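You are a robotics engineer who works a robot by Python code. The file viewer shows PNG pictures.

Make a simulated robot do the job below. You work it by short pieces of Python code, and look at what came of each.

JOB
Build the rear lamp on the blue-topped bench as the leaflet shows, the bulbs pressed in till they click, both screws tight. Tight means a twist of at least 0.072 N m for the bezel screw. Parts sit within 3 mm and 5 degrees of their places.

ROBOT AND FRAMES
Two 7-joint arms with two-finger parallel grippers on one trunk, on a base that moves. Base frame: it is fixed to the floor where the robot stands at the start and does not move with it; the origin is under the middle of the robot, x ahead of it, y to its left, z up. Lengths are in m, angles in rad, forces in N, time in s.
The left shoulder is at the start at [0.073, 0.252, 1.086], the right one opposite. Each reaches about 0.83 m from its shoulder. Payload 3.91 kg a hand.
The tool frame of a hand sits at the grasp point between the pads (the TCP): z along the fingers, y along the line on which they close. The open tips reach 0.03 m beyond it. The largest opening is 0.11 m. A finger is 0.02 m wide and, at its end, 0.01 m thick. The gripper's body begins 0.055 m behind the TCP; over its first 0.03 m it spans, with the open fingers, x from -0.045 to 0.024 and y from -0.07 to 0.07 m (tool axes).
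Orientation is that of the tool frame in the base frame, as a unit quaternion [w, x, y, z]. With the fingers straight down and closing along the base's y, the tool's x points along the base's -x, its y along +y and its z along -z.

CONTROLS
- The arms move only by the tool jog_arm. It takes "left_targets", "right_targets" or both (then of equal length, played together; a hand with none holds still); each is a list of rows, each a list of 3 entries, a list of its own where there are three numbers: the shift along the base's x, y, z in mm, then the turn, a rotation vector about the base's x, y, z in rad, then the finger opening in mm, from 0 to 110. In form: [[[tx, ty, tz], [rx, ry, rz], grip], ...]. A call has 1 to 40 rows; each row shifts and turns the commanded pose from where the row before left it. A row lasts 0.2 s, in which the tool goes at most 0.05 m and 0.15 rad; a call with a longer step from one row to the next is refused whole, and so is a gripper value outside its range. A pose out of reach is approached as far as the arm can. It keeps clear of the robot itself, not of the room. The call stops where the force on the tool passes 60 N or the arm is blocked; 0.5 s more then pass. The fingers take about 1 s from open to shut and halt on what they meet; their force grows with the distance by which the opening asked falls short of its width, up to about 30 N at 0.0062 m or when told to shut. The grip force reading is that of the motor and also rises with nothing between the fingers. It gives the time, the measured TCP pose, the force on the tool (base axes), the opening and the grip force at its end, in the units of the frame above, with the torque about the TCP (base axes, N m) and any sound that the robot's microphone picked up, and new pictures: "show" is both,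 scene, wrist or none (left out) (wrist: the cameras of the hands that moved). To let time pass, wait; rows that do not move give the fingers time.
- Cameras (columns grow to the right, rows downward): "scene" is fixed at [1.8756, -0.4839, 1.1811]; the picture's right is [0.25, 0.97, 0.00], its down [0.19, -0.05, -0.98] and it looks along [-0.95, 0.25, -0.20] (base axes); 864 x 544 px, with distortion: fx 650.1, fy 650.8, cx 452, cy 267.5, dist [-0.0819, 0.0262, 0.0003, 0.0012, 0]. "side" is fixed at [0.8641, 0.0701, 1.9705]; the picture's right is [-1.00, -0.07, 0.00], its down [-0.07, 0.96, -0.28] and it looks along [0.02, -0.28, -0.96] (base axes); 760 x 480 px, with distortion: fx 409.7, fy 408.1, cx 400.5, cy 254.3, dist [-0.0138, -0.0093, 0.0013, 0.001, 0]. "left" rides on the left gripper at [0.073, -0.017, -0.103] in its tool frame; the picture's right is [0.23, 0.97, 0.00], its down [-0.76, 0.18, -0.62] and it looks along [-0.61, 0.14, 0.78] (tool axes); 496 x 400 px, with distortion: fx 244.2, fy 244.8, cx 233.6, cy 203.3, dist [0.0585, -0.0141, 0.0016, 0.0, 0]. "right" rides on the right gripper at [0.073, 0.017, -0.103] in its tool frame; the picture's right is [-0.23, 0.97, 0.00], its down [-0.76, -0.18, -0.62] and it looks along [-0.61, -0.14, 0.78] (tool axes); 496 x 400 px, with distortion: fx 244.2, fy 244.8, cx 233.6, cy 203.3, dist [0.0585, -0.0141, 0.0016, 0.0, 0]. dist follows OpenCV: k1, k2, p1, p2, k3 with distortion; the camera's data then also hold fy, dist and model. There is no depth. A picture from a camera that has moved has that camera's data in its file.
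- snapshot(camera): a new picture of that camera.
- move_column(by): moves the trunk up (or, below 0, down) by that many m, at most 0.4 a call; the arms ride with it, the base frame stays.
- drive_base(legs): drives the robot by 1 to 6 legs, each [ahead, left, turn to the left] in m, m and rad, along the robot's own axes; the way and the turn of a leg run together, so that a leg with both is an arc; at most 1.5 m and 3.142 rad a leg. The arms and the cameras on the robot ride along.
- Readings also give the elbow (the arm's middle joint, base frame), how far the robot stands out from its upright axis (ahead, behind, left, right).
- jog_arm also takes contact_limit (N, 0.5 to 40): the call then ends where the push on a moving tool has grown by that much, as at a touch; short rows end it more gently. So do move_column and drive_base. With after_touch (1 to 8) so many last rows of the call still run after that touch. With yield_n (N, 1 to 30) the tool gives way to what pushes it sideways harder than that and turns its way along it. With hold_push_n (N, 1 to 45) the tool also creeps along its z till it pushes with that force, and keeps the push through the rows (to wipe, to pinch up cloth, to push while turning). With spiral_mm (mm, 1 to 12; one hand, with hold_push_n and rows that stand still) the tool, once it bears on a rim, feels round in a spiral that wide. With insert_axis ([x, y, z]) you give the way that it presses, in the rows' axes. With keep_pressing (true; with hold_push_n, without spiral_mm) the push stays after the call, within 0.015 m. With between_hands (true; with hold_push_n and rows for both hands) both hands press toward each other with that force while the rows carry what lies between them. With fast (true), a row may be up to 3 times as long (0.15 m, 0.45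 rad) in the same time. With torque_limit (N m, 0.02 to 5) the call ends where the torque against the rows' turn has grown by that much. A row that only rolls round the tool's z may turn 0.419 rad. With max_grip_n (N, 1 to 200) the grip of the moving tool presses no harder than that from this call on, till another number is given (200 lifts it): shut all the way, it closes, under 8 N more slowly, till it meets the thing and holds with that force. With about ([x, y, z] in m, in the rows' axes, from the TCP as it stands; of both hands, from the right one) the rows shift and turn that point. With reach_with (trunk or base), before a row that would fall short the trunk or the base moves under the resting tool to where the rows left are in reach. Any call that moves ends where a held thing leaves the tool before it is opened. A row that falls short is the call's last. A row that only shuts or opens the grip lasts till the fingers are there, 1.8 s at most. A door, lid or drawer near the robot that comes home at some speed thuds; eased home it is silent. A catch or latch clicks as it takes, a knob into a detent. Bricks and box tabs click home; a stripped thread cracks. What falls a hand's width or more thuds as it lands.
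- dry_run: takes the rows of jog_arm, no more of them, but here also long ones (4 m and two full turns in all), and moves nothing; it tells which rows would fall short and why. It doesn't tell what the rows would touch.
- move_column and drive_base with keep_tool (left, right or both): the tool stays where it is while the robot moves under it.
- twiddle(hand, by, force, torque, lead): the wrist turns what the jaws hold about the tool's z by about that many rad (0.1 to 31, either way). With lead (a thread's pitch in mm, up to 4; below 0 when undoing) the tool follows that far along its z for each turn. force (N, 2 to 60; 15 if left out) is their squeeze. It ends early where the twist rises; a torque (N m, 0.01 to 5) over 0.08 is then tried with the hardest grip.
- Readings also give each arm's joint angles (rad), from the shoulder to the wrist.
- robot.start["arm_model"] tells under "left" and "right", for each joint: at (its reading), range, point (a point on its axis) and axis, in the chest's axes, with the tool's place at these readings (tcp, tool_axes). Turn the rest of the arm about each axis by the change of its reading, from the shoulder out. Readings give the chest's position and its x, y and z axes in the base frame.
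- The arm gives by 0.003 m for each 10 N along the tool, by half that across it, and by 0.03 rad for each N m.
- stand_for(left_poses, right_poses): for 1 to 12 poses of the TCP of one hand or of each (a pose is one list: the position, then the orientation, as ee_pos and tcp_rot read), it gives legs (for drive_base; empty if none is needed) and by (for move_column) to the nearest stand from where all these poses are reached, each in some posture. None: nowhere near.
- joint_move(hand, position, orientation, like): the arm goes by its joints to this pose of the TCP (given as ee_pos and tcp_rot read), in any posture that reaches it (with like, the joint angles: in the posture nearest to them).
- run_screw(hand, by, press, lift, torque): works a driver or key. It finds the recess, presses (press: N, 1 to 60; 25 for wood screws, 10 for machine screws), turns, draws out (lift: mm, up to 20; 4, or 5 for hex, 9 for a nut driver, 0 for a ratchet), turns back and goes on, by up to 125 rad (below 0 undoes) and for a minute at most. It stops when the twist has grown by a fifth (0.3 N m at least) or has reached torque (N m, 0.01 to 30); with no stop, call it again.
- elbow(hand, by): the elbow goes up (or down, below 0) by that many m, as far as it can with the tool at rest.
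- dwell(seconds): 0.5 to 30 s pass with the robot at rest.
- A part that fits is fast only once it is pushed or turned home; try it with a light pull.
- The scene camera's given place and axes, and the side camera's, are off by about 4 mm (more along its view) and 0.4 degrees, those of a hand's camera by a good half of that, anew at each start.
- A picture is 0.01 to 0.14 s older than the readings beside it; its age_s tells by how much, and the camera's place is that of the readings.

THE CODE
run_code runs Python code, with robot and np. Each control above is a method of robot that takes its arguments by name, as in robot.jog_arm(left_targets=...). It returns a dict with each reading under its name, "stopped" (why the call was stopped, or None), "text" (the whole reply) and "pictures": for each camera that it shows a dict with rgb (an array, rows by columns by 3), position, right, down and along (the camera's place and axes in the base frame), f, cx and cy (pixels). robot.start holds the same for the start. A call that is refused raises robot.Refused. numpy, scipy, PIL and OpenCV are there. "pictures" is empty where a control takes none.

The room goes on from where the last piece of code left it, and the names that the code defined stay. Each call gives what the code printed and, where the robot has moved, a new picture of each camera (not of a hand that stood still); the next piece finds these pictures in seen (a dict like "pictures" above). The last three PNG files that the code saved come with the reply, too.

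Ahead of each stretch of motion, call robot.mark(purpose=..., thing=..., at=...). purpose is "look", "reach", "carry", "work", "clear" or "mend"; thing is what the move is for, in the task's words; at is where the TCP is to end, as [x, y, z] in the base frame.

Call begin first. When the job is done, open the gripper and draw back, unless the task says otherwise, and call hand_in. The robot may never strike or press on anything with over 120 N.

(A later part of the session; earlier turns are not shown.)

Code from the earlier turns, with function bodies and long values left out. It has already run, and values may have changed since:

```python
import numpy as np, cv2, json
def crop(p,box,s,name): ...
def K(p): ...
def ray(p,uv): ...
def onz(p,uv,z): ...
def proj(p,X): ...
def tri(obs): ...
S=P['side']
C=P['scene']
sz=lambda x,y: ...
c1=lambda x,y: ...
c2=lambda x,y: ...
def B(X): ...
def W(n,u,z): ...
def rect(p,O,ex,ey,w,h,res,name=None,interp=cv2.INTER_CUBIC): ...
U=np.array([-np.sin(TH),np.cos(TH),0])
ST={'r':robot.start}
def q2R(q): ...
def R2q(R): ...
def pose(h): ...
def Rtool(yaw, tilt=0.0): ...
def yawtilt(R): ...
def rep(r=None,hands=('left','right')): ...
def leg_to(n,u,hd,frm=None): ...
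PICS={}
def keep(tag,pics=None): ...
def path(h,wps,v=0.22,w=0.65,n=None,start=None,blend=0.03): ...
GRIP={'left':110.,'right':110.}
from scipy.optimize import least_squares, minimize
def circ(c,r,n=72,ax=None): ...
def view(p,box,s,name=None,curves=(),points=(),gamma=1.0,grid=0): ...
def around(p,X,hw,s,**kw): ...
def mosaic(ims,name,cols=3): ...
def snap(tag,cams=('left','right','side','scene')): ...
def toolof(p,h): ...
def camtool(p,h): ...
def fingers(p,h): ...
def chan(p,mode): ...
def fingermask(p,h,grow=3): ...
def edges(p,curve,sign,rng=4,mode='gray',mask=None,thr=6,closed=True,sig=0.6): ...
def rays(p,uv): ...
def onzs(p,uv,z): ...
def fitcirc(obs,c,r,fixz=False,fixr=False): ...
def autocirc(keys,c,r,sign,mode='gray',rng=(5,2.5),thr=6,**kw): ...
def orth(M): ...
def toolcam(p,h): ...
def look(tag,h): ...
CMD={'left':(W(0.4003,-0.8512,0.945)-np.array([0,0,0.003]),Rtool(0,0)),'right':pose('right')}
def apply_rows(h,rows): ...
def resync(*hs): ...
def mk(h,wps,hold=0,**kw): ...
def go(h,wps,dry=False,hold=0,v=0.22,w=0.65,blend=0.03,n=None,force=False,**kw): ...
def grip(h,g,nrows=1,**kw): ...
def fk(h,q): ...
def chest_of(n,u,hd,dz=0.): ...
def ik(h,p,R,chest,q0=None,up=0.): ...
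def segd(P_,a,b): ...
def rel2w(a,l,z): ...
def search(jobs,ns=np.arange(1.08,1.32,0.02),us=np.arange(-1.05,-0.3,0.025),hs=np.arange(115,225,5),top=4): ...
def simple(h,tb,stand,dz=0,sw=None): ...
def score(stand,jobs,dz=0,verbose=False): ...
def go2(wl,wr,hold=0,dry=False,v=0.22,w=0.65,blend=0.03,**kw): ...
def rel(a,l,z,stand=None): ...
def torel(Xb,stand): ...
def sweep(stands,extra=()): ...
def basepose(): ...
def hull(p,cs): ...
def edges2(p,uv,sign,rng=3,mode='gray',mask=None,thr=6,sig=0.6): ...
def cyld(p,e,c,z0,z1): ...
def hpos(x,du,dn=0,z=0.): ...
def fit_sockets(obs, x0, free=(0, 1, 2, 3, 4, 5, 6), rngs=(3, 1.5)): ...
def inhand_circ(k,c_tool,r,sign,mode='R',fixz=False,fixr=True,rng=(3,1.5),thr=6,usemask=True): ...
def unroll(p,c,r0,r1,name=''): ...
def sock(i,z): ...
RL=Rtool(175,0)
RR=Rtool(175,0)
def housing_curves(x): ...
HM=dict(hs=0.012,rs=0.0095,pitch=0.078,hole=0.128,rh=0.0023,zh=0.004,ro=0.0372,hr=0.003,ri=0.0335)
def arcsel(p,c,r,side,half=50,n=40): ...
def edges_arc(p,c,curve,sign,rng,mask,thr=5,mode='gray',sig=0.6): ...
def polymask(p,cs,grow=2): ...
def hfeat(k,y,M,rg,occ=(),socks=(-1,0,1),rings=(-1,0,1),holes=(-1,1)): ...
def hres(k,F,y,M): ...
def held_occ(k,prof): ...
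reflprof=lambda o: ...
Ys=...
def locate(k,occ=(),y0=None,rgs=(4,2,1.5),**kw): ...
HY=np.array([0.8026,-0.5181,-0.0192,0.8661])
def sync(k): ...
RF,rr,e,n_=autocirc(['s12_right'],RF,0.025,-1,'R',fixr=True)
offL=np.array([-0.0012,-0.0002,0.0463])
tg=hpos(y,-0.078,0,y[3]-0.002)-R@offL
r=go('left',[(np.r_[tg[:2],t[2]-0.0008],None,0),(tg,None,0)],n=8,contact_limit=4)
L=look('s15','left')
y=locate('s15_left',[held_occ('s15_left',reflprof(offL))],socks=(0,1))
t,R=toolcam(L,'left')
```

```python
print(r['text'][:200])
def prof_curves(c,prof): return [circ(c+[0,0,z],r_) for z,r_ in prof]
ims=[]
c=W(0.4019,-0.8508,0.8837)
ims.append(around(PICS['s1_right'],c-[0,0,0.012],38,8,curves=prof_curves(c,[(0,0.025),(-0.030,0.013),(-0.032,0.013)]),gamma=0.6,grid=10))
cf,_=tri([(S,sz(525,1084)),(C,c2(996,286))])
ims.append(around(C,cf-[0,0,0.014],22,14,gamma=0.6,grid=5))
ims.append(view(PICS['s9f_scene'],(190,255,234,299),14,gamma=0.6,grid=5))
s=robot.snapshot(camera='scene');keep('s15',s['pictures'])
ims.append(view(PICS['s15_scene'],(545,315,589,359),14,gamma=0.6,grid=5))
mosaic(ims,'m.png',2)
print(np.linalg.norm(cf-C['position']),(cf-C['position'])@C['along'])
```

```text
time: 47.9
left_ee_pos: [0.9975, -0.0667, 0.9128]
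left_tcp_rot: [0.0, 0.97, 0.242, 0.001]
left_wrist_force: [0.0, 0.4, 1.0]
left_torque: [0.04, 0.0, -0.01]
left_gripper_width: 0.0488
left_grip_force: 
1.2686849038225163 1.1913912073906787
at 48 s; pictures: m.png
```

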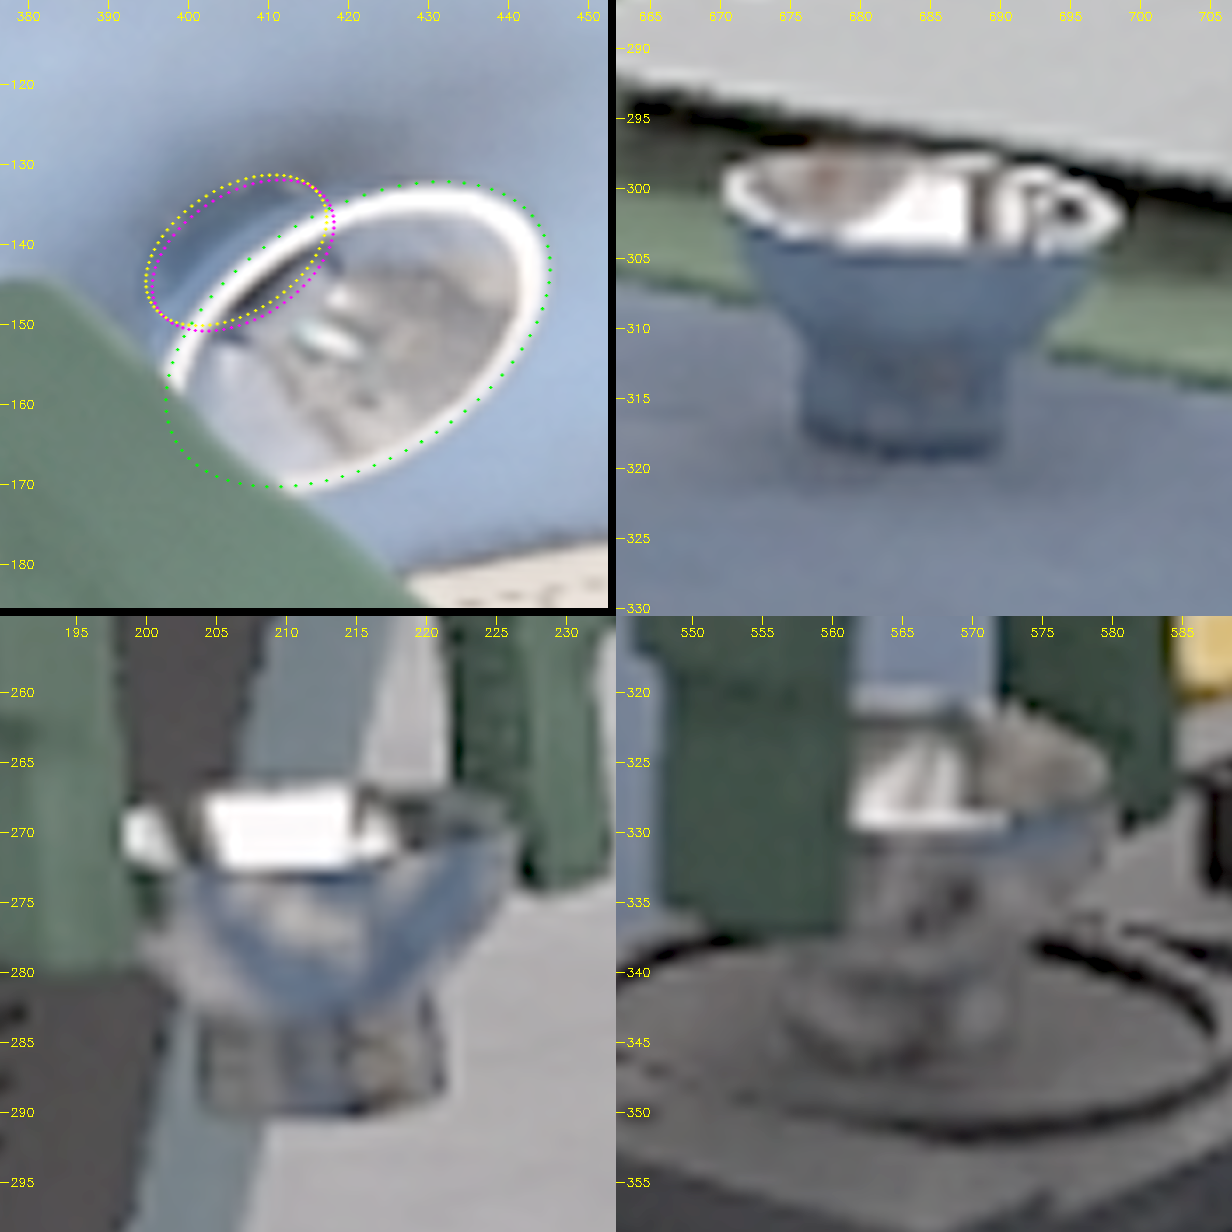

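```python
def grip2(gl,gr,**kw):
    r=robot.jog_arm(left_targets=[[[0,0,0],[0,0,0],float(gl)]],right_targets=[[[0,0,0],[0,0,0],float(gr)]],**kw);GRIP.update(left=float(gl),right=float(gr));rep(r);return r
robot.mark(purpose='reach',thing='second reflector',at=list(CMD['right'][0]))
r=grip2(62,0,max_grip_n=14)
Rp=look('s16','right');L=look('s16','left')
rim,_,e,n_=inhand_circ('s16_right',[0,0,0.015],0.025,0,'R');print(rim,e,n_)
hole,rh,e,n_=inhand_circ('s16_right',rim+[0,0,0.0202],0.0098,0,'R',fixz=True,fixr=False);print(hole,rh,e,n_)
print('left ref',inhand_circ('s8_left',np.array([-0.0012,0,0.0163+0.0202]),0.0098,0,'R',fixz=True,fixr=False))
offR=np.array([(rim[0]+hole[0])/2,(rim[1]+hole[1])/2,rim[2]+0.0315]);print(offR)
sync('s16_left');sync('s16_right')
pl=CMD['left'][0];pr=CMD['right'][0]
tg=hpos(HY,0.078,0,HY[3]+0.0125+0.006)-RR@offR
robot.mark(purpose='carry',thing='second reflector',at=list(tg))
wl=[(pl+[0,0,0.05],None,62),(W(0.79,-0.80,0.985),Rtool(180,0),55),(W(0.74,-1.10,0.985),Rtool(185,0),45)]
wr=[(pr+[0,0,0.055],None,0),(tg+[0,0,0.025],None,0),(tg,None,0)]
r=go2(wl,wr,hold=1)
Rp=look('s17','right');L=look('s17','left')
y=locate('s17_right',[held_occ('s17_right',reflprof(offR))],socks=(0,))
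t,R=toolcam(Rp,'right');print('socket top - neck bottom, tool',R.T@(hpos(y,0.078,0,y[3]+0.0125)-t)-offR)
view(Rp,(140,60,400,220),5,'a.png',grid=10,gamma=0.7,curves=[circ(hpos(y,0.078,0,y[3]+0.0125),0.0095),circ(t+R@(offR-[0,0,0.0015]),0.010),circ(hpos(y,0.078,0,y[3]+0.0035),0.0372)])
```

```text
t 49.2 stopped: None | base [  1.1972  -0.6536 175.2016] chest [ 1.1445 -0.6472  1.0953]
  left tcp [ 0.8014 -0.5968  0.9128] (175.17, -0.11, 0.03) w 0.0627 gf 0.0 F [ 0.  -0.9  0.1] T [ 0.008 -0.005  0.   ] elb [ 0.773 -0.905  1.099] q [2.145, 0.194, -1.548, 1.868, -1.525, 1.592, -1.47]
  right tcp [ 0.8581 -0.2796  0.9009] (174.92, 0.0, 0.0) w 0.0489 gf 11.7 F [ 0.1  0.1 -0.1] T [ 0.038  0.023 -0.02 ] elb [ 1.079 -0.069  1.069] q [1.881, 1.37, -1.306, 2.318, -1.574, 1.634, -2.194]
  >> left_mean force : [-0.03, 0.02, 0.0]
  >> right_mean force : [0.01, -0.03, 0.09]
  >> left joints allow a turn about the tool's z of : [1.396, -4.887]
  >> right joints allow a turn about the tool's z of : [5.061, -0.698]
   cam-derived tcp [ 0.8582 -0.2798  0.8998] (174.9, -0.05, 0.04) | cmd [ 0.8593 -0.2815  0.9013] (175.0, 0.0, -0.0)
   cam-derived tcp [ 0.7998 -0.596   0.9139] (175.03, -0.24, 0.09) | cmd [ 0.8007 -0.5974  0.9131] (175.02, -0.23, 0.11)
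[ 0.0001 -0.0004  0.0153] 0.06068037877752196 50
[ 0.0001 -0.0004  0.0355] 0.009848677201834341 0.07478501871860996 72
left ref (array([-0.0011, -0.0001,  0.0365]), np.float64(0.009902826473272166), 0.05736899954399827, 72)
[ 0.0001 -0.0004  0.0468]
t 52.7 stopped: None | base [  1.1972  -0.6536 175.2016] chest [ 1.1443 -0.6478  1.0979]
  left tcp [ 0.7421 -1.1016  0.9862] (-175.15, 0.43, -0.15) w 0.0447 gf 0.2 F [ 0.9  0.4 -0.6] T [ 0.006 -0.028  0.02 ] elb [ 1.018 -1.221  1.097] q [2.112, 1.473, -1.309, 1.88, -1.489, 1.817, -2.555]
  right tcp [ 0.805  -0.4427  0.9316] (174.92, 0.0, 0.0) w 0.0489 gf 11.5 F [-0.   0.1 -0.7] T [0.002 0.022 0.02 ] elb [ 0.913 -0.159  1.066] q [1.998, 0.787, -1.332, 2.18, -1.539, 1.749, -1.749]
  >> left joints allow a turn about the tool's z of : [0.349, -5.411]
  >> right joints allow a turn about the tool's z of : [4.712, -1.222]
   cam-derived tcp [ 0.804  -0.4435  0.9317] (174.9, -0.04, -0.06) | cmd [ 0.804  -0.4405  0.9314] (175.0, 0.0, -0.0)
   cam-derived tcp [ 0.7407 -1.1032  0.9861] (-175.14, 0.46, -0.14) | cmd [ 0.74  -1.1    0.985] (-175.0, 0.0, -0.0)
   housing in s17_right [ 0.8027 -0.5191 -0.0189  0.8663] res 0.061 [('sock', 0, 115), ('ro', -1, 34), ('ro', 0, 40), ('ri', 0, 40), ('ro', 1, 40), ('hole', 1, 20)]
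socket top - neck bottom, tool [-0.0001 -0.0019  0.006 ]
at 53 s; pictures: scene, right, left, side, a.png
```

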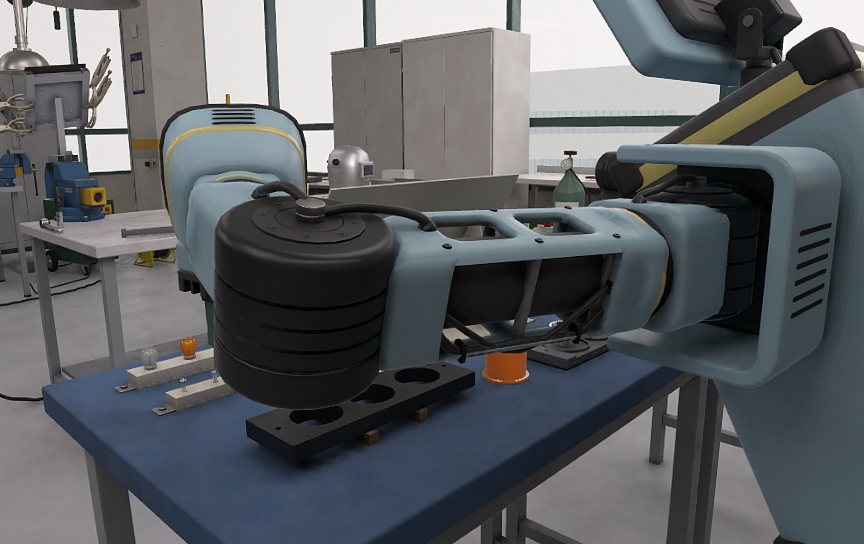

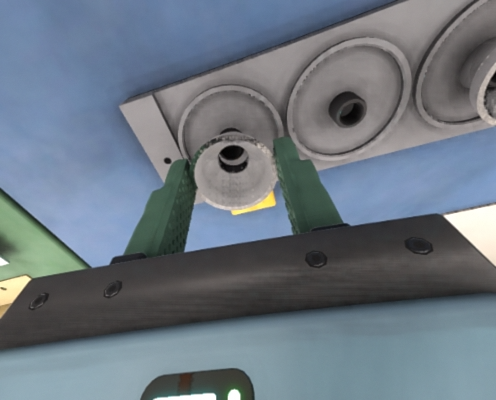

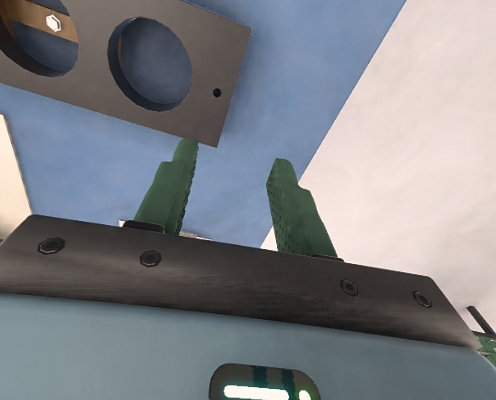

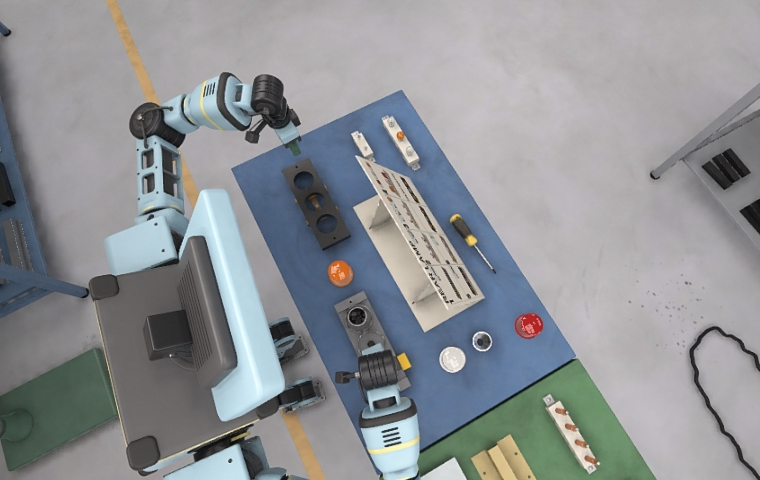

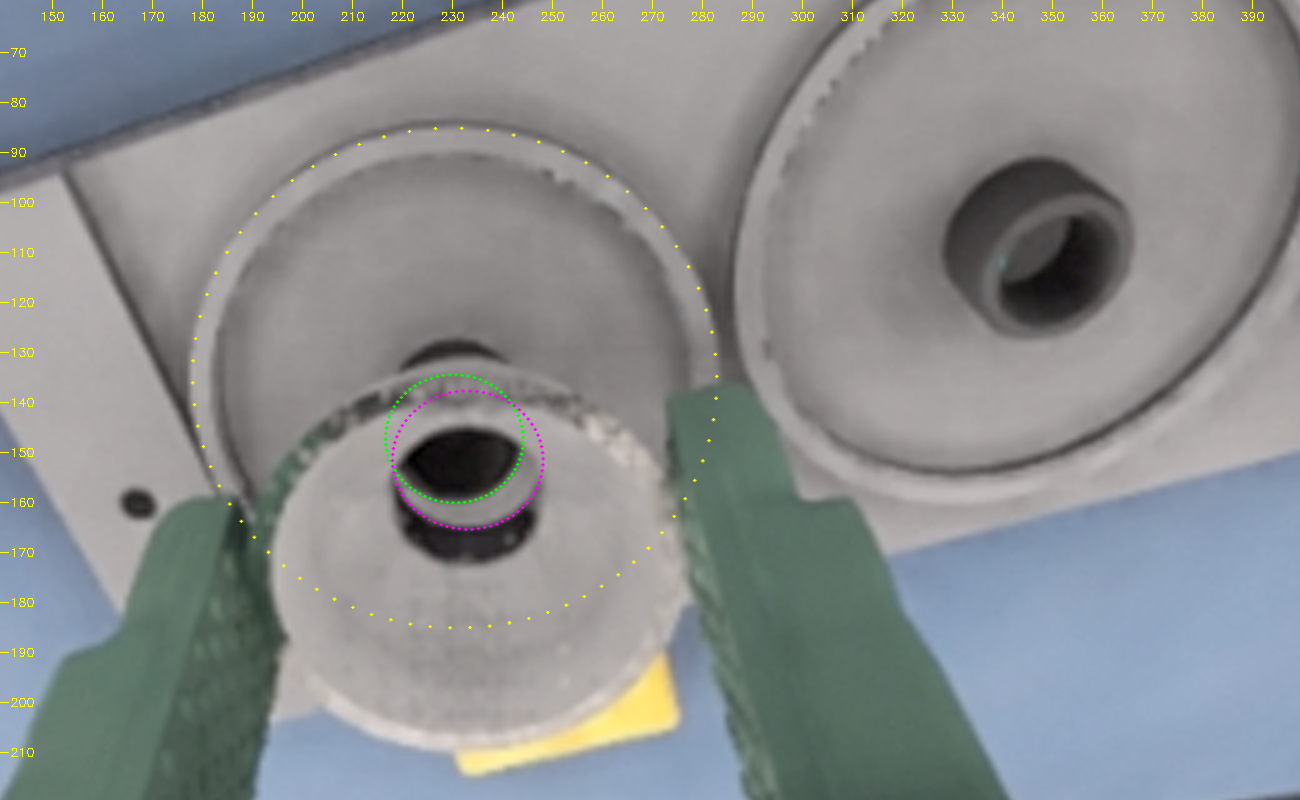

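```python
CNT=[18]
def tag():
    CNT[0]+=1;return 's%d'%CNT[0]
def measure(h,du,dz,off,prof,**kw):
    tg_=tag();p=look(tg_,h);k=tg_+'_'+h
    y=locate(k,[held_occ(k,prof)]+kw.pop('occ',[]),**kw);t,R=sync(k)
    tgt=hpos(y,du,0,y[3]+dz);e=tgt-(t+R@off);print('   target - held point (bench, mm)',(B(e)*1000).round(1),'tool',(R.T@e*1000).round(1));return e,y,k
def shift(h,d,**kw): return go(h,[(CMD[h][0]+d,None,None)],**kw)
def seated_occ(i,z=0.032,r=0.026): return [circ(hpos(HY,i*0.078,0,HY[3]+z),r),circ(hpos(HY,i*0.078,0,HY[3]),0.014)]
t,R=sync('s17_right');e=hpos(y,0.078,0,y[3]+0.0125)-(t+R@offR)
r=shift('right',e+[0,0,0.0015],hold=1,n=3)
e,y,k=measure('right',0.078,0.0125,offR,reflprof(offR),socks=(0,),occ=[seated_occ(-1)])
if np.hypot(e[0],e[1])<0.0012:
    p0=CMD['right'][0]
    r=go('right',[(p0+[e[0],e[1],-0.0006],None,0),(p0+e+[0,0,-0.0125-0.002],None,0)],n=8,contact_limit=4)
    e,y,k=measure('right',0.078,0.0,offR,reflprof(offR),socks=(0,),occ=[seated_occ(-1)])
```

```text
t 53.6 stopped: None | base [  1.1972  -0.6536 175.2016] chest [ 1.1441 -0.6478  1.0978]
  right tcp [ 0.8037 -0.439   0.9273] (174.92, -0.14, -0.08) w 0.0489 gf 10.9 F [0.1 0.  0. ] T [-0.011  0.019 -0.03 ] elb [ 0.914 -0.155  1.064] q [1.986, 0.796, -1.337, 2.183, -1.553, 1.742, -1.758]
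  >> right joints allow a turn about the tool's z of : [4.712, -1.222]
   cam-derived tcp [ 0.804  -0.4403  0.9252] (174.84, -0.1, -0.04) | cmd [ 0.804  -0.4416  0.9271] (175.0, 0.0, -0.0)
   housing in s19_right [ 0.8025 -0.5186 -0.0197  0.8655] res 0.06 [('sock', 0, 120), ('ro', -1, 34), ('ro', 0, 40), ('ri', 0, 40), ('ro', 1, 40), ('hole', 1, 9)]
   target - held point (bench, mm) [-0.2 -0.7 -0.4] tool [-0.1  0.7  0.4]
t 55.8 stopped: stopped in row 8 (right hand): the force on the tool changed by as much as was asked; the commanded pose now lies on the row's line, as far along as the tool got | base [  1.1972  -0.6536 175.2016] chest [ 1.144  -0.6479  1.0978]
  right tcp [ 0.8037 -0.4391  0.9137] (174.92, 0.0, 0.0) w 0.0489 gf 11.7 F [-0.2 -0.5  0.5] T [-0.022  0.002 -0.04 ] elb [ 0.916 -0.156  1.057] q [1.96, 0.801, -1.349, 2.189, -1.585, 1.724, -1.759]
  >> right joints allow a turn about the tool's z of : [4.712, -1.222]
  >> stopped in row 8 (right hand) : the force on the tool changed by as much as was asked; the commanded pose now lies on the row's line, as far along as the tool got
   cam-derived tcp [ 0.8052 -0.4394  0.9134] (174.85, -0.11, -0.06) | cmd [ 0.8052 -0.4394  0.9134] (174.85, -0.11, -0.06)
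   housing in s20_right [ 0.8034 -0.5176 -0.0195  0.8662] res 0.059 [('sock', 0, 129), ('ro', -1, 30), ('ro', 0, 40), ('ri', 0, 40), ('ro', 1, 40), ('hole', 1, 10)]
   target - held point (bench, mm) [-0.5 -0.6 -0.3] tool [-0.5  0.7  0.3]
at 56 s; pictures: scene, right, side
```

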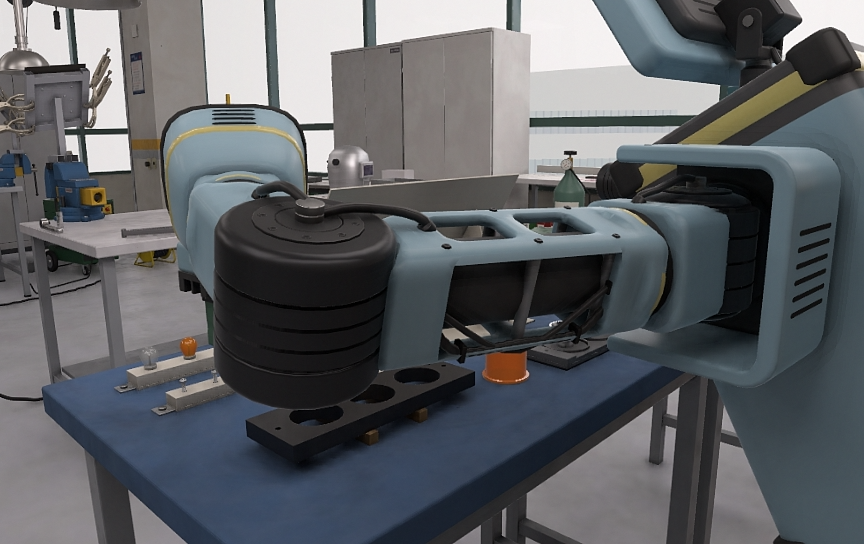

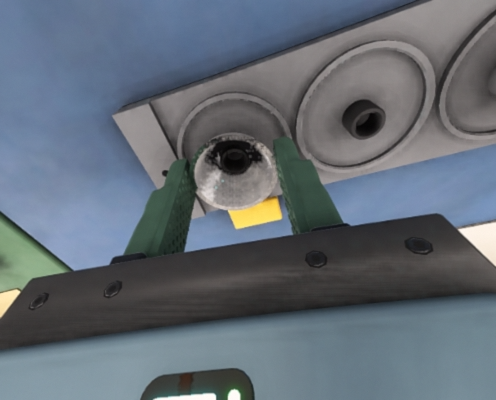

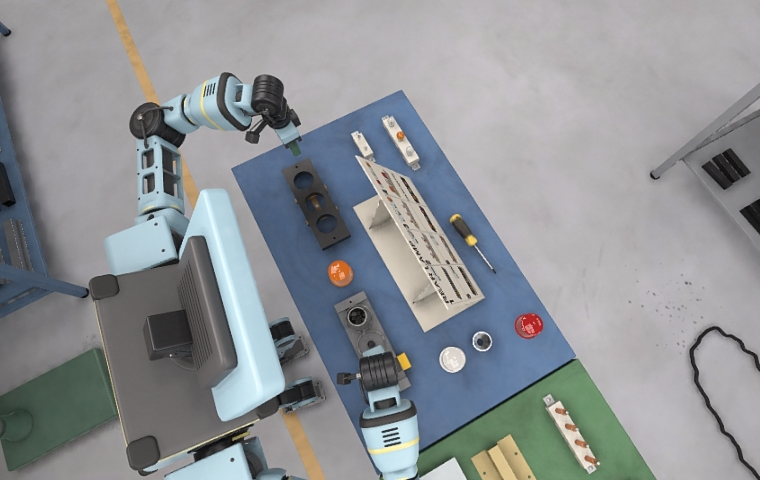

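```python
print('leaflet base corner',B(onz(PICS['s11_right'],(444.5,204.7),0.856)),B(onz(PICS['s11_left'],(182,208.5),0.856)),B(onz(PICS['s11_left'],(446.5,234),0.856)))
robot.mark(purpose='clear',thing='second reflector',at=list(CMD['right'][0]+[0,0,0.05]))
r=grip('right',62)
p0=CMD['right'][0]
robot.mark(purpose='reach',thing='third reflector',at=list(W(0.543,-0.384,0.90)))
wps=[(p0+[0,0,0.05],None,62),(W(0.72,-0.378,0.97),Rtool(180,0),62),(W(0.57,-0.376,0.965),None,62),(W(0.543,-0.378,0.935),None,62)]
q=ik('right',W(0.543,-0.384,0.90),Rtool(180,0),chest_of(*basepose()),ST['r']['right_joint angles']);print(q[0],q[1],[B(x) for x in q[2][[1,3,5]]])
r=go('right',wps,hold=1)
Rp=look('s21','right')
RM,rr,e,n_=autocirc(['s21_right'],W(0.543,-0.384,0.8845),0.025,-1,'R',fixr=True,rng=(8,3,2));print(B(RM),rr,e,n_)
view(Rp,(0,0,496,260),3,'a.png',grid=20,curves=[circ(RM,0.025)])
```

```text
leaflet base corner [ 0.665  -0.4779  0.856 ] [ 0.664  -0.5388  0.856 ] [ 0.6705 -0.898   0.856 ]
t 56.4 stopped: None | base [  1.1972  -0.6536 175.2016] chest [ 1.1441 -0.6478  1.0979]
  right tcp [ 0.8041 -0.4379  0.9132] (174.92, 0.0, 0.0) w 0.0619 gf 0.1 F [-0.1 -0.4  0.2] T [ 0.005  0.008 -0.01 ] elb [ 0.918 -0.154  1.055] q [1.96, 0.805, -1.347, 2.189, -1.585, 1.724, -1.763]
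  >> left_mean force : [0.14, -0.6, -0.18]
  >> right_mean force : [0.41, -0.41, 0.24]
  >> right joints allow a turn about the tool's z of : [4.712, -1.222]
[ 2.1109  0.3693 -1.5705  0.9025 -1.5692  1.5741 -2.6922] 1.0424505363537303e-13 [array([ 1.145 , -0.3964,  1.0878]), array([ 0.8327, -0.2776,  1.0889]), array([ 0.543 , -0.3841,  1.0899])]
t 58.9 stopped: None | base [  1.1972  -0.6536 175.2016] chest [ 1.1445 -0.6476  1.0997]
  right tcp [ 0.5411 -0.3744  0.9341] (179.92, 0.08, -0.14) w 0.0619 gf 0.0 F [0.5 0.3 0.1] T [0.028 0.006 0.01 ] elb [ 0.836 -0.286  1.093] q [2.1, 0.347, -1.408, 0.84, -1.682, 1.689, -2.74]
  >> right joints allow a turn about the tool's z of : [5.76, -0.175]
   cam-derived tcp [ 0.5421 -0.373   0.936 ] (179.95, -0.07, -0.09) | cmd [ 0.543 -0.378  0.935] (180.0, 0.0, -0.0)
[ 0.5372 -0.3836  0.8729] 0.025 0.33190352466817497 [53]
at 59 s; pictures: scene, right, side, a.png
```

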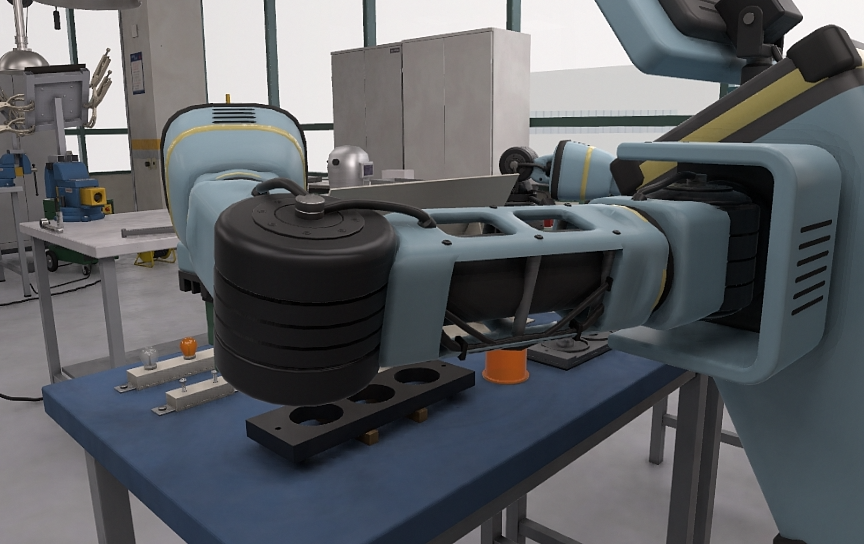

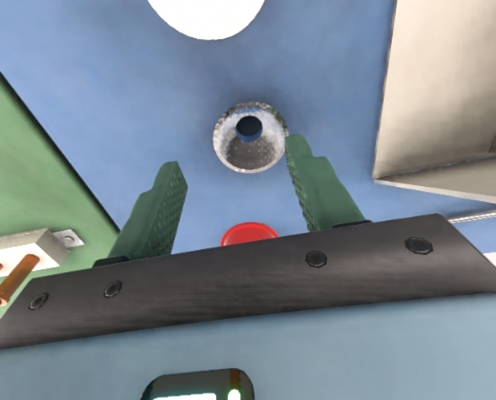

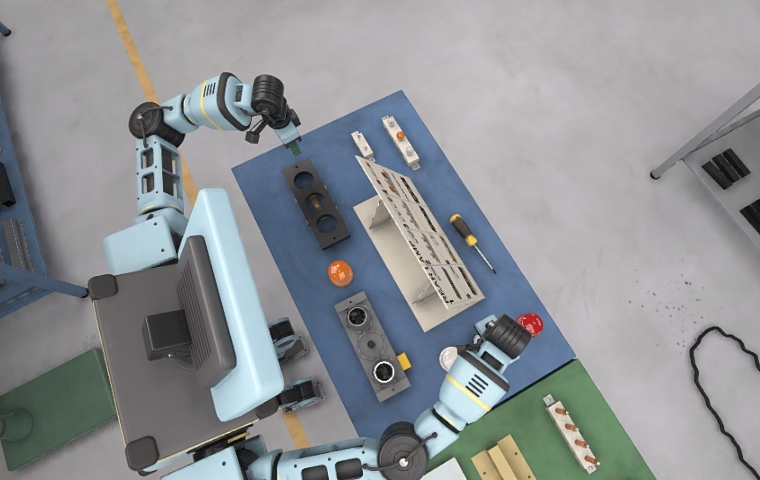

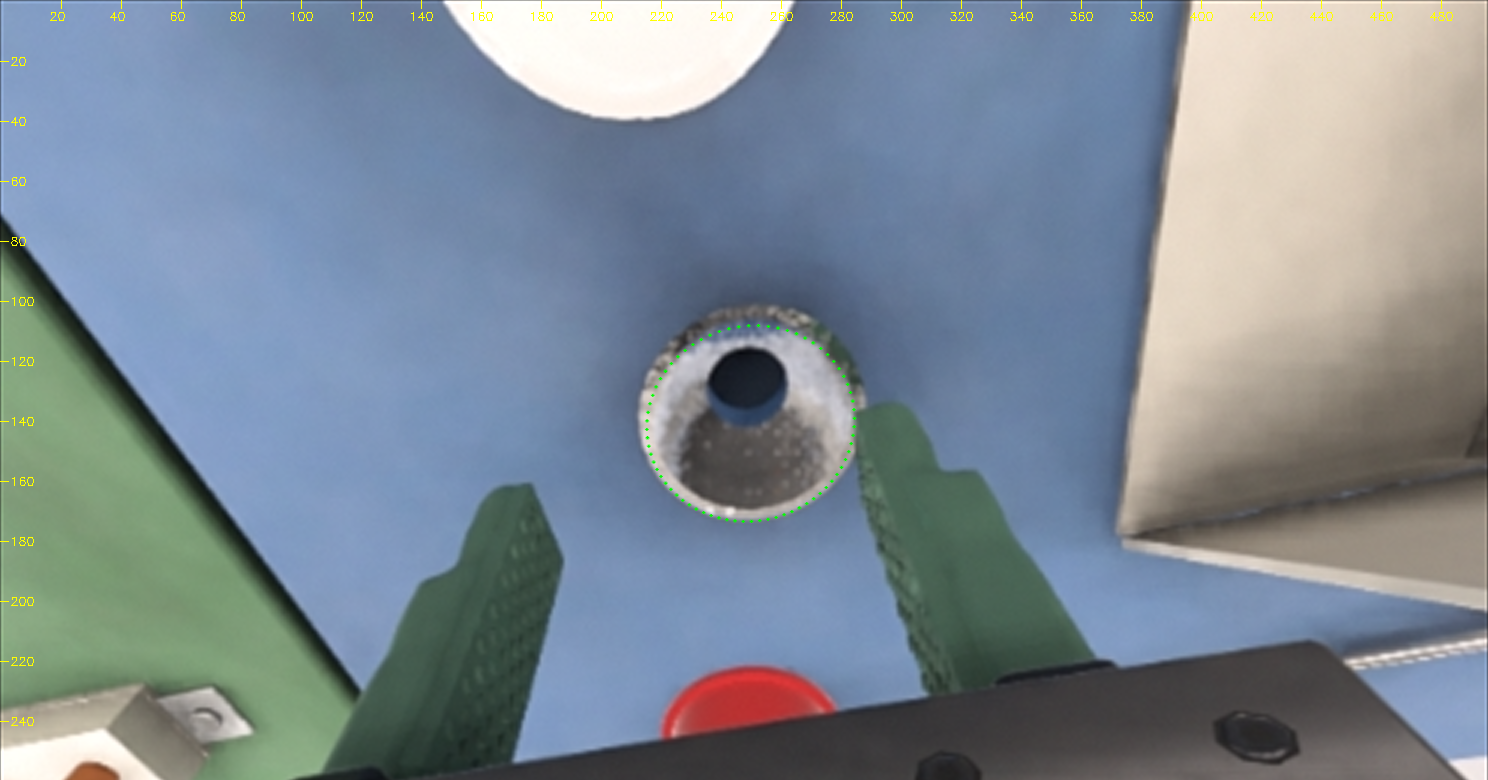

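```python
c0=onz(Rp,(250.3,137.3),0.8845)
RM,rr,e,n_=autocirc(['s21_right'],c0,0.025,1,'B-R',fixr=True,rng=(3,1.5),thr=4);print(B(RM),rr,e,n_)
hc,rh,e,n_=autocirc(['s21_right'],RM-[0,0,0.0202],0.0099,1,'R',fixz=True,rng=(3,1.5));print(B(hc),rh,e,n_)
print('leaflet foot',B(onz(Rp,(372.5,178),0.8545)),B(onz(Rp,(395,2),0.8545)))
assert np.linalg.norm((RM-hc)[:2])<0.0012 and abs(RM[2]-0.8845)<0.003
sync('s21_right');RM[:2]=(RM[:2]+hc[:2])/2
r=go('right',[(RM+[0,0,0.036],None,62),(RM+[0,0,0.016],None,62)],v=0.08,hold=1,blend=0.008)
Rp=look('s22','right')
rim,_,e,n_=inhand_circ('s22_right',[0,0,0.016],0.025,1,'B-R',thr=4);print(rim,e,n_)
if np.abs(rim[:2]).max()<0.003:
    r=grip('right',0,max_grip_n=14)
    Rp=look('s23','right')
    rim,_,e,n_=inhand_circ('s23_right',[rim[0],0,rim[2]],0.025,1,'B-R',thr=4);print(rim,e,n_)
    hole,rh,e,n_=inhand_circ('s23_right',rim+[0,0,0.0202],0.0098,0,'R',fixz=True,fixr=False);print(hole,rh,e,n_)
```

```text
[ 0.545  -0.3848  0.8851] 0.025 0.014767929305468247 [65]
[ 0.5449 -0.3848  0.8649] 0.009812325268756738 0.07201183964019534 [66]
leaflet foot [ 0.4717 -0.4816  0.8545] [ 0.5932 -0.4791  0.8545]
t 60.0 stopped: None | base [  1.1972  -0.6536 175.2016] chest [ 1.1445 -0.6476  1.0997]
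  right tcp [ 0.5453 -0.3885  0.9004] (179.78, 0.05, -0.25) w 0.0619 gf 0.1 F [ 0.2  1.  -0.6] T [-0.003  0.014  0.02 ] elb [ 0.831 -0.284  1.075] q [2.044, 0.347, -1.422, 0.888, -1.7, 1.635, -2.691]
  >> right joints allow a turn about the tool's z of : [5.76, -0.175]
   cam-derived tcp [ 0.545  -0.3894  0.9002] (179.89, -0.01, -0.16) | cmd [ 0.5449 -0.3848  0.9011] (180.0, 0.0, -0.0)
[-0.0008 -0.0023  0.0159] 0.0495229922321868 72
t 61.2 stopped: None | base [  1.1972  -0.6536 175.2016] chest [ 1.1445 -0.6476  1.0997]
  right tcp [ 0.5453 -0.3886  0.9004] (179.78, 0.05, -0.25) w 0.0489 gf 14.1 F [-0.8 -1.1  0.3] T [-0.008  0.005  0.   ] elb [ 0.831 -0.284  1.075] q [2.044, 0.347, -1.422, 0.888, -1.7, 1.635, -2.691]
  >> left_mean force : [-0.27, -0.05, -0.17]
  >> right_mean force : [0.13, 0.13, -0.02]
  >> right joints allow a turn about the tool's z of : [5.76, -0.175]
   cam-derived tcp [ 0.5449 -0.3895  0.9002] (179.9, -0.01, -0.17) | cmd [ 0.5449 -0.3848  0.9011] (180.0, 0.0, -0.0)
[-0.0009 -0.0004  0.016 ] 0.015858048701326496 54
[-0.0008 -0.0004  0.0362] 0.0098814400471476 0.06470674312884783 72
at 61 s; pictures: scene, right, side
```

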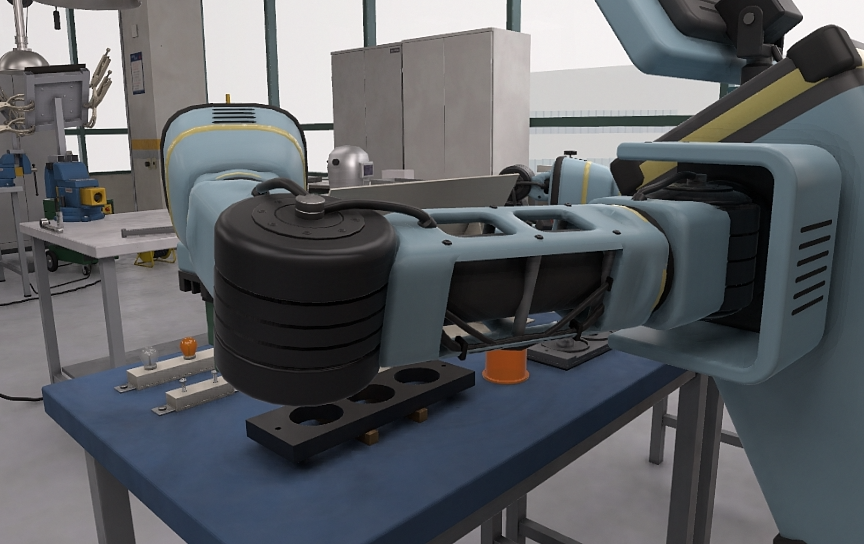

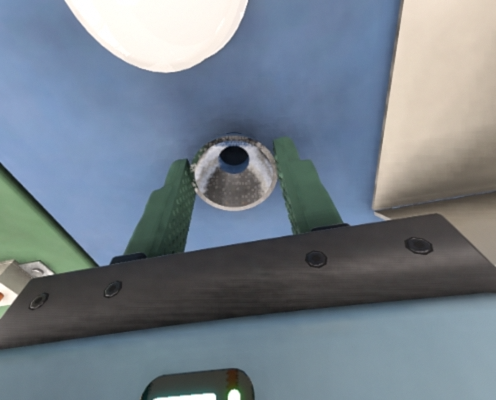

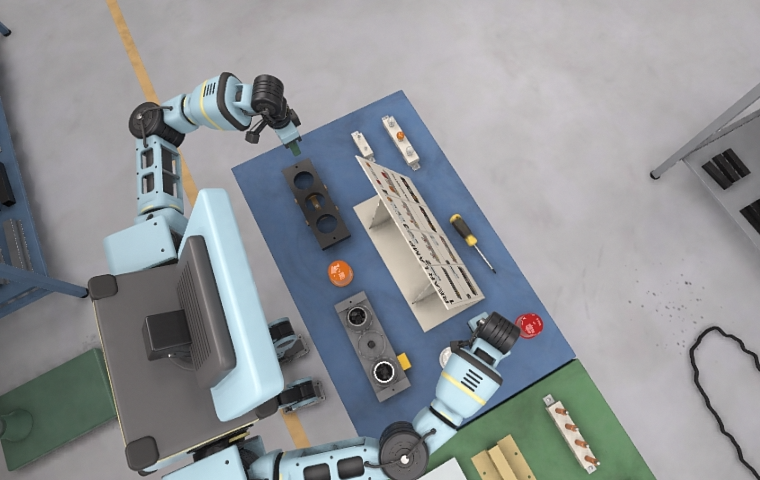

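```python
offR=np.array([(rim[0]+hole[0])/2,(rim[1]+hole[1])/2,rim[2]+0.0315]);print(offR)
sync('s23_right');p0=CMD['right'][0];RR=Rtool(178,0)
tg=hpos(HY,0,0,HY[3]+0.0125+0.006)-RR@offR
robot.mark(purpose='carry',thing='third reflector',at=list(tg))
r=go('right',[(p0+[0,0,0.08]+0.01*U,None,0),(W(0.70,-0.385,0.985),None,0),(tg+[0,0,0.045],RR,0),(tg,None,0)],hold=1)
CNT[0]=23
kw=lambda:dict(socks=(),occ=[seated_occ(-1),seated_occ(1)])
e,y,k=measure('right',0,0.0125,offR,reflprof(offR),**kw())
t,R=toolcam(PICS[k],'right')
view(PICS[k],(0,20,496,240),3,'a.png',grid=10,gamma=0.7,curves=[circ(hpos(y,0,0,y[3]+0.0125),0.0095),circ(t+R@(offR-[0,0,0.0015]),0.010)]+[circ(hpos(y,i*0.078,0,y[3]+0.0035),0.0372) for i in(-1,0,1)]+[circ(hpos(y,i*0.078,0,y[3]+0.0315),0.025) for i in(-1,1)])
```

```text
[-0.0009 -0.0004  0.0475]
t 64.0 stopped: None | base [  1.1972  -0.6536 175.2016] chest [ 1.1429 -0.6472  1.0949]
  right tcp [ 0.8029 -0.5174  0.9337] (178.0, 0.0, 0.0) w 0.0489 gf 14.7 F [-0.1 -0.3  0.7] T [ 0.031 -0.008 -0.03 ] elb [ 0.865 -0.218  1.08 ] q [2.08, 0.565, -1.412, 2.114, -1.517, 1.707, -1.641]
  >> right joints allow a turn about the tool's z of : [4.538, -1.222]
   cam-derived tcp [ 0.8033 -0.5162  0.9319] (178.05, -0.09, -0.06) | cmd [ 0.8034 -0.5185  0.9321] (178.0, 0.0, -0.0)
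   housing in s24_right [ 0.8019 -0.5177 -0.0195  0.8657] res 0.063 [('ro', -1, 40), ('ro', 0, 40), ('ro', 1, 35), ('hole', -1, 30), ('hole', 1, 17)]
   target - held point (bench, mm) [-0.6 -2.  -6.2] tool [-0.5  2.   6.2]
at 64 s; pictures: scene, right, side, a.png
```

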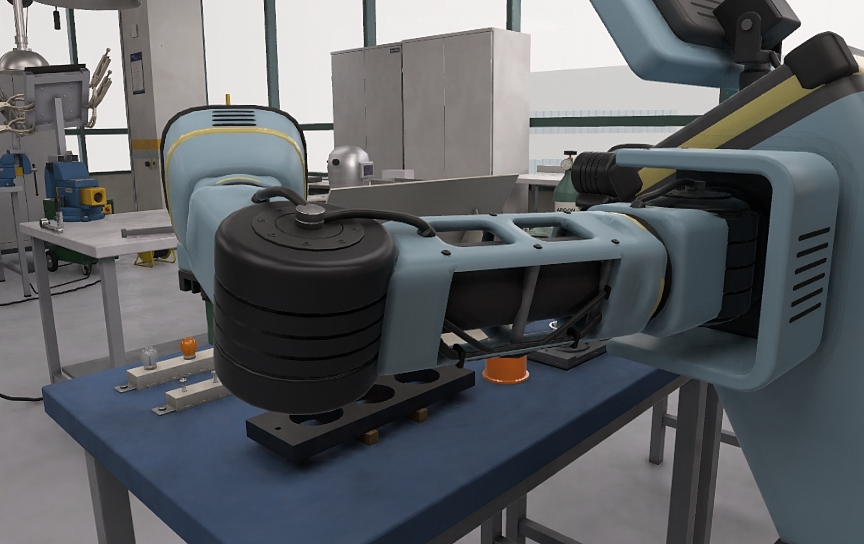

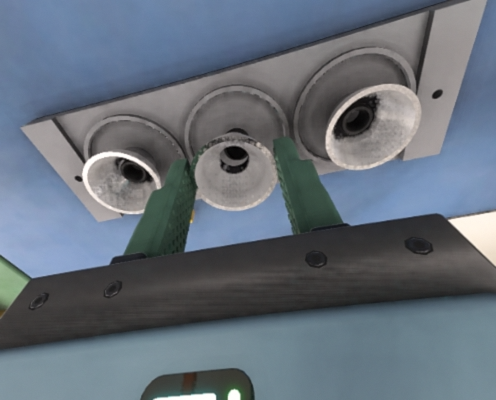

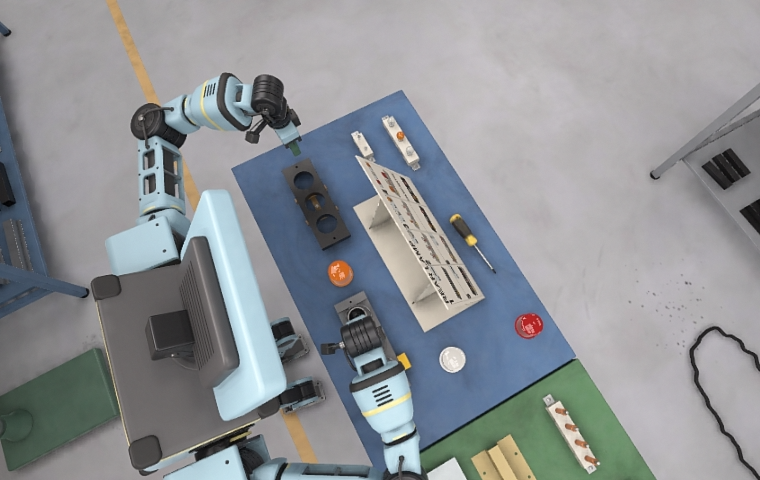

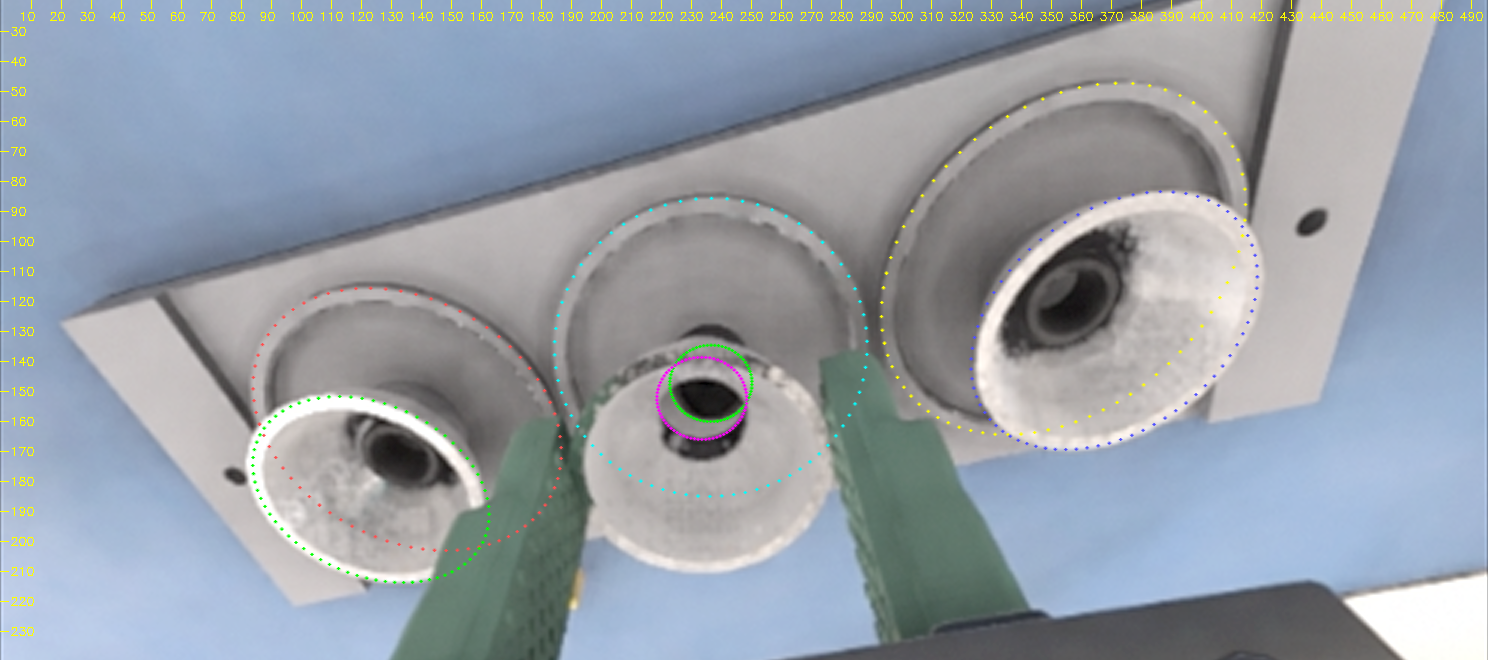

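```python
r=shift('right',e*np.array([0.85,0.85,1])+[0,0,0.002],hold=1,n=3)
e,y,k=measure('right',0,0.0125,offR,reflprof(offR),**kw())
if np.hypot(e[0],e[1])<0.0013:
    p0=CMD['right'][0]
    r=go('right',[(p0+[e[0],e[1],-0.0006],None,0),(p0+e+[0,0,-0.0125-0.002],None,0)],n=8,contact_limit=4)
    e,y,k=measure('right',0,0.0,offR,reflprof(offR),**kw())
```

```text
t 64.9 stopped: None | base [  1.1972  -0.6536 175.2016] chest [ 1.143  -0.6472  1.0949]
  right tcp [ 0.8003 -0.519   0.9287] (178.0, 0.0, 0.0) w 0.0489 gf 14.3 F [ 0.2  0.3 -0.6] T [ 0.002  0.022 -0.01 ] elb [ 0.864 -0.223  1.08 ] q [2.075, 0.557, -1.419, 2.105, -1.527, 1.702, -1.644]
  >> right joints allow a turn about the tool's z of : [4.538, -1.222]
   cam-derived tcp [ 0.8006 -0.5198  0.9285] (178.05, -0.02, 0.07) | cmd [ 0.8027 -0.5179  0.9277] (178.0, 0.0, -0.0)
   housing in s25_right [ 0.8014 -0.5189 -0.0206  0.8662] res 0.057 [('ro', -1, 40), ('ro', 0, 40), ('ro', 1, 35), ('hole', -1, 30), ('hole', 1, 7)]
   target - held point (bench, mm) [ 1.7  0.5 -2.3] tool [ 1.6 -0.6  2.3]
at 65 s; pictures: scene, right, side
```

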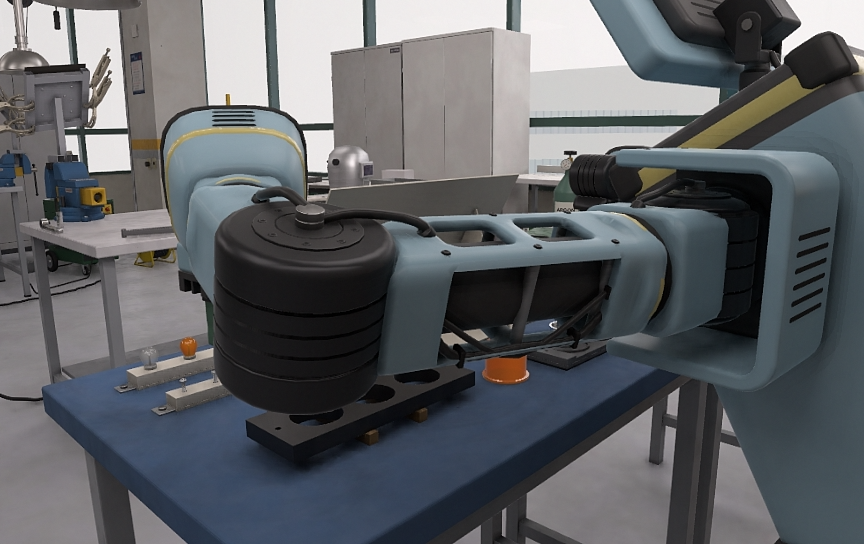

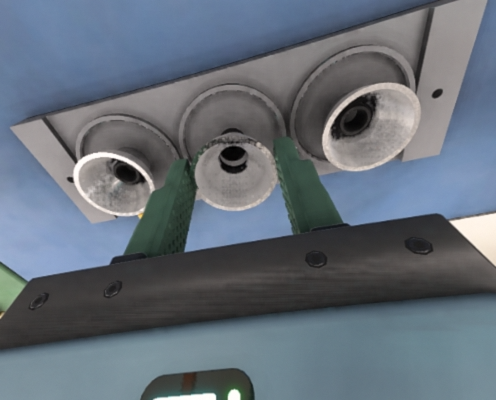

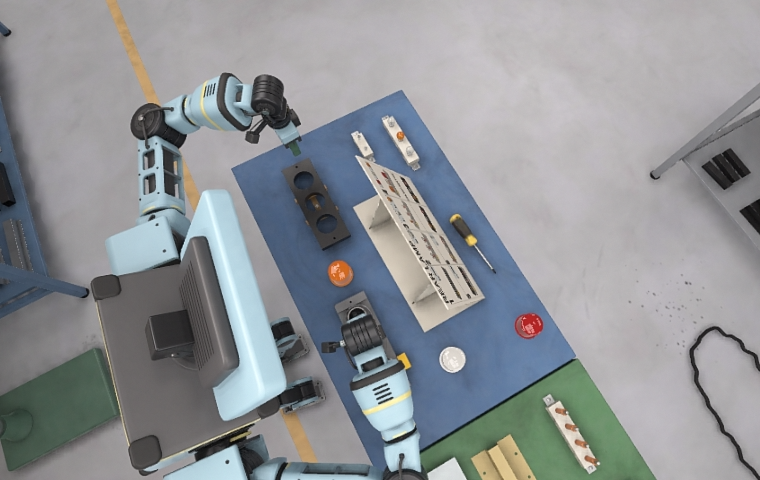

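```python
r=shift('right',np.array([e[0]*0.8,e[1]*0.8,-0.0008]),hold=2,n=2)
e,y,k=measure('right',0,0.0125,offR,reflprof(offR),**kw())
if np.hypot(e[0],e[1])<0.0013:
    p0=CMD['right'][0]
    r=go('right',[(p0+[e[0]*.7,e[1]*.7,-0.0006],None,0),(p0+e*[.7,.7,1]+[0,0,-0.0125-0.002],None,0)],n=8,contact_limit=4)
    e,y,k=measure('right',0,0.0,offR,reflprof(offR),**kw())
```

```text
t 65.8 stopped: None | base [  1.1972  -0.6536 175.2016] chest [ 1.1429 -0.6472  1.0949]
  right tcp [ 0.8032 -0.5192  0.928 ] (178.0, 0.0, 0.0) w 0.0489 gf 14.3 F [ 0.6 -0.2  1.5] T [0.019 0.047 0.01 ] elb [ 0.863 -0.22   1.078] q [2.072, 0.557, -1.419, 2.11, -1.531, 1.7, -1.639]
  >> left_mean force : [-0.5, -0.2, -0.03]
  >> right_mean force : [-0.23, 0.11, -0.27]
  >> right joints allow a turn about the tool's z of : [4.538, -1.222]
   cam-derived tcp [ 0.8041 -0.5205  0.9282] (178.11, -0.17, -0.01) | cmd [ 0.8019 -0.5194  0.9277] (178.0, 0.0, -0.0)
   housing in s26_right [ 0.8034 -0.5191 -0.0192  0.867 ] res 0.065 [('ro', -1, 39), ('ro', 0, 40), ('ro', 1, 34), ('hole', -1, 30), ('hole', 1, 14)]
   target - held point (bench, mm) [-0.1  1.1 -1.2] tool [-0.1 -1.1  1.2]
t 68.1 stopped: stopped in row 8 (right hand): the force on the tool changed by as much as was asked; the commanded pose now lies on the row's line, as far along as the tool got | base [  1.1972  -0.6536 175.2016] chest [ 1.1429 -0.6472  1.0949]
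  right tcp [ 0.8044 -0.5176  0.9149] (178.0, 0.0, 0.0) w 0.0489 gf 14.5 F [-0.2  0.5  0.6] T [0.014 0.003 0.01 ] elb [ 0.861 -0.218  1.071] q [2.047, 0.564, -1.436, 2.121, -1.562, 1.686, -1.639]
  >> right joints allow a turn about the tool's z of : [4.538, -1.222]
  >> stopped in row 8 (right hand) : the force on the tool changed by as much as was asked; the commanded pose now lies on the row's line, as far along as the tool got
   cam-derived tcp [ 0.8042 -0.5188  0.9149] (178.1, -0.03, 0.02) | cmd [ 0.8042 -0.5188  0.9149] (178.1, -0.03, 0.02)
   housing in s27_right [ 0.8023 -0.5185 -0.0197  0.8669] res 0.043 [('ro', -1, 38), ('ro', 0, 40), ('ro', 1, 30), ('hole', -1, 30), ('hole', 1, 10)]
   target - held point (bench, mm) [-1.1 -0.1 -0.4] tool [-1.1  0.2  0.4]
at 68 s; pictures: scene, right, side
```

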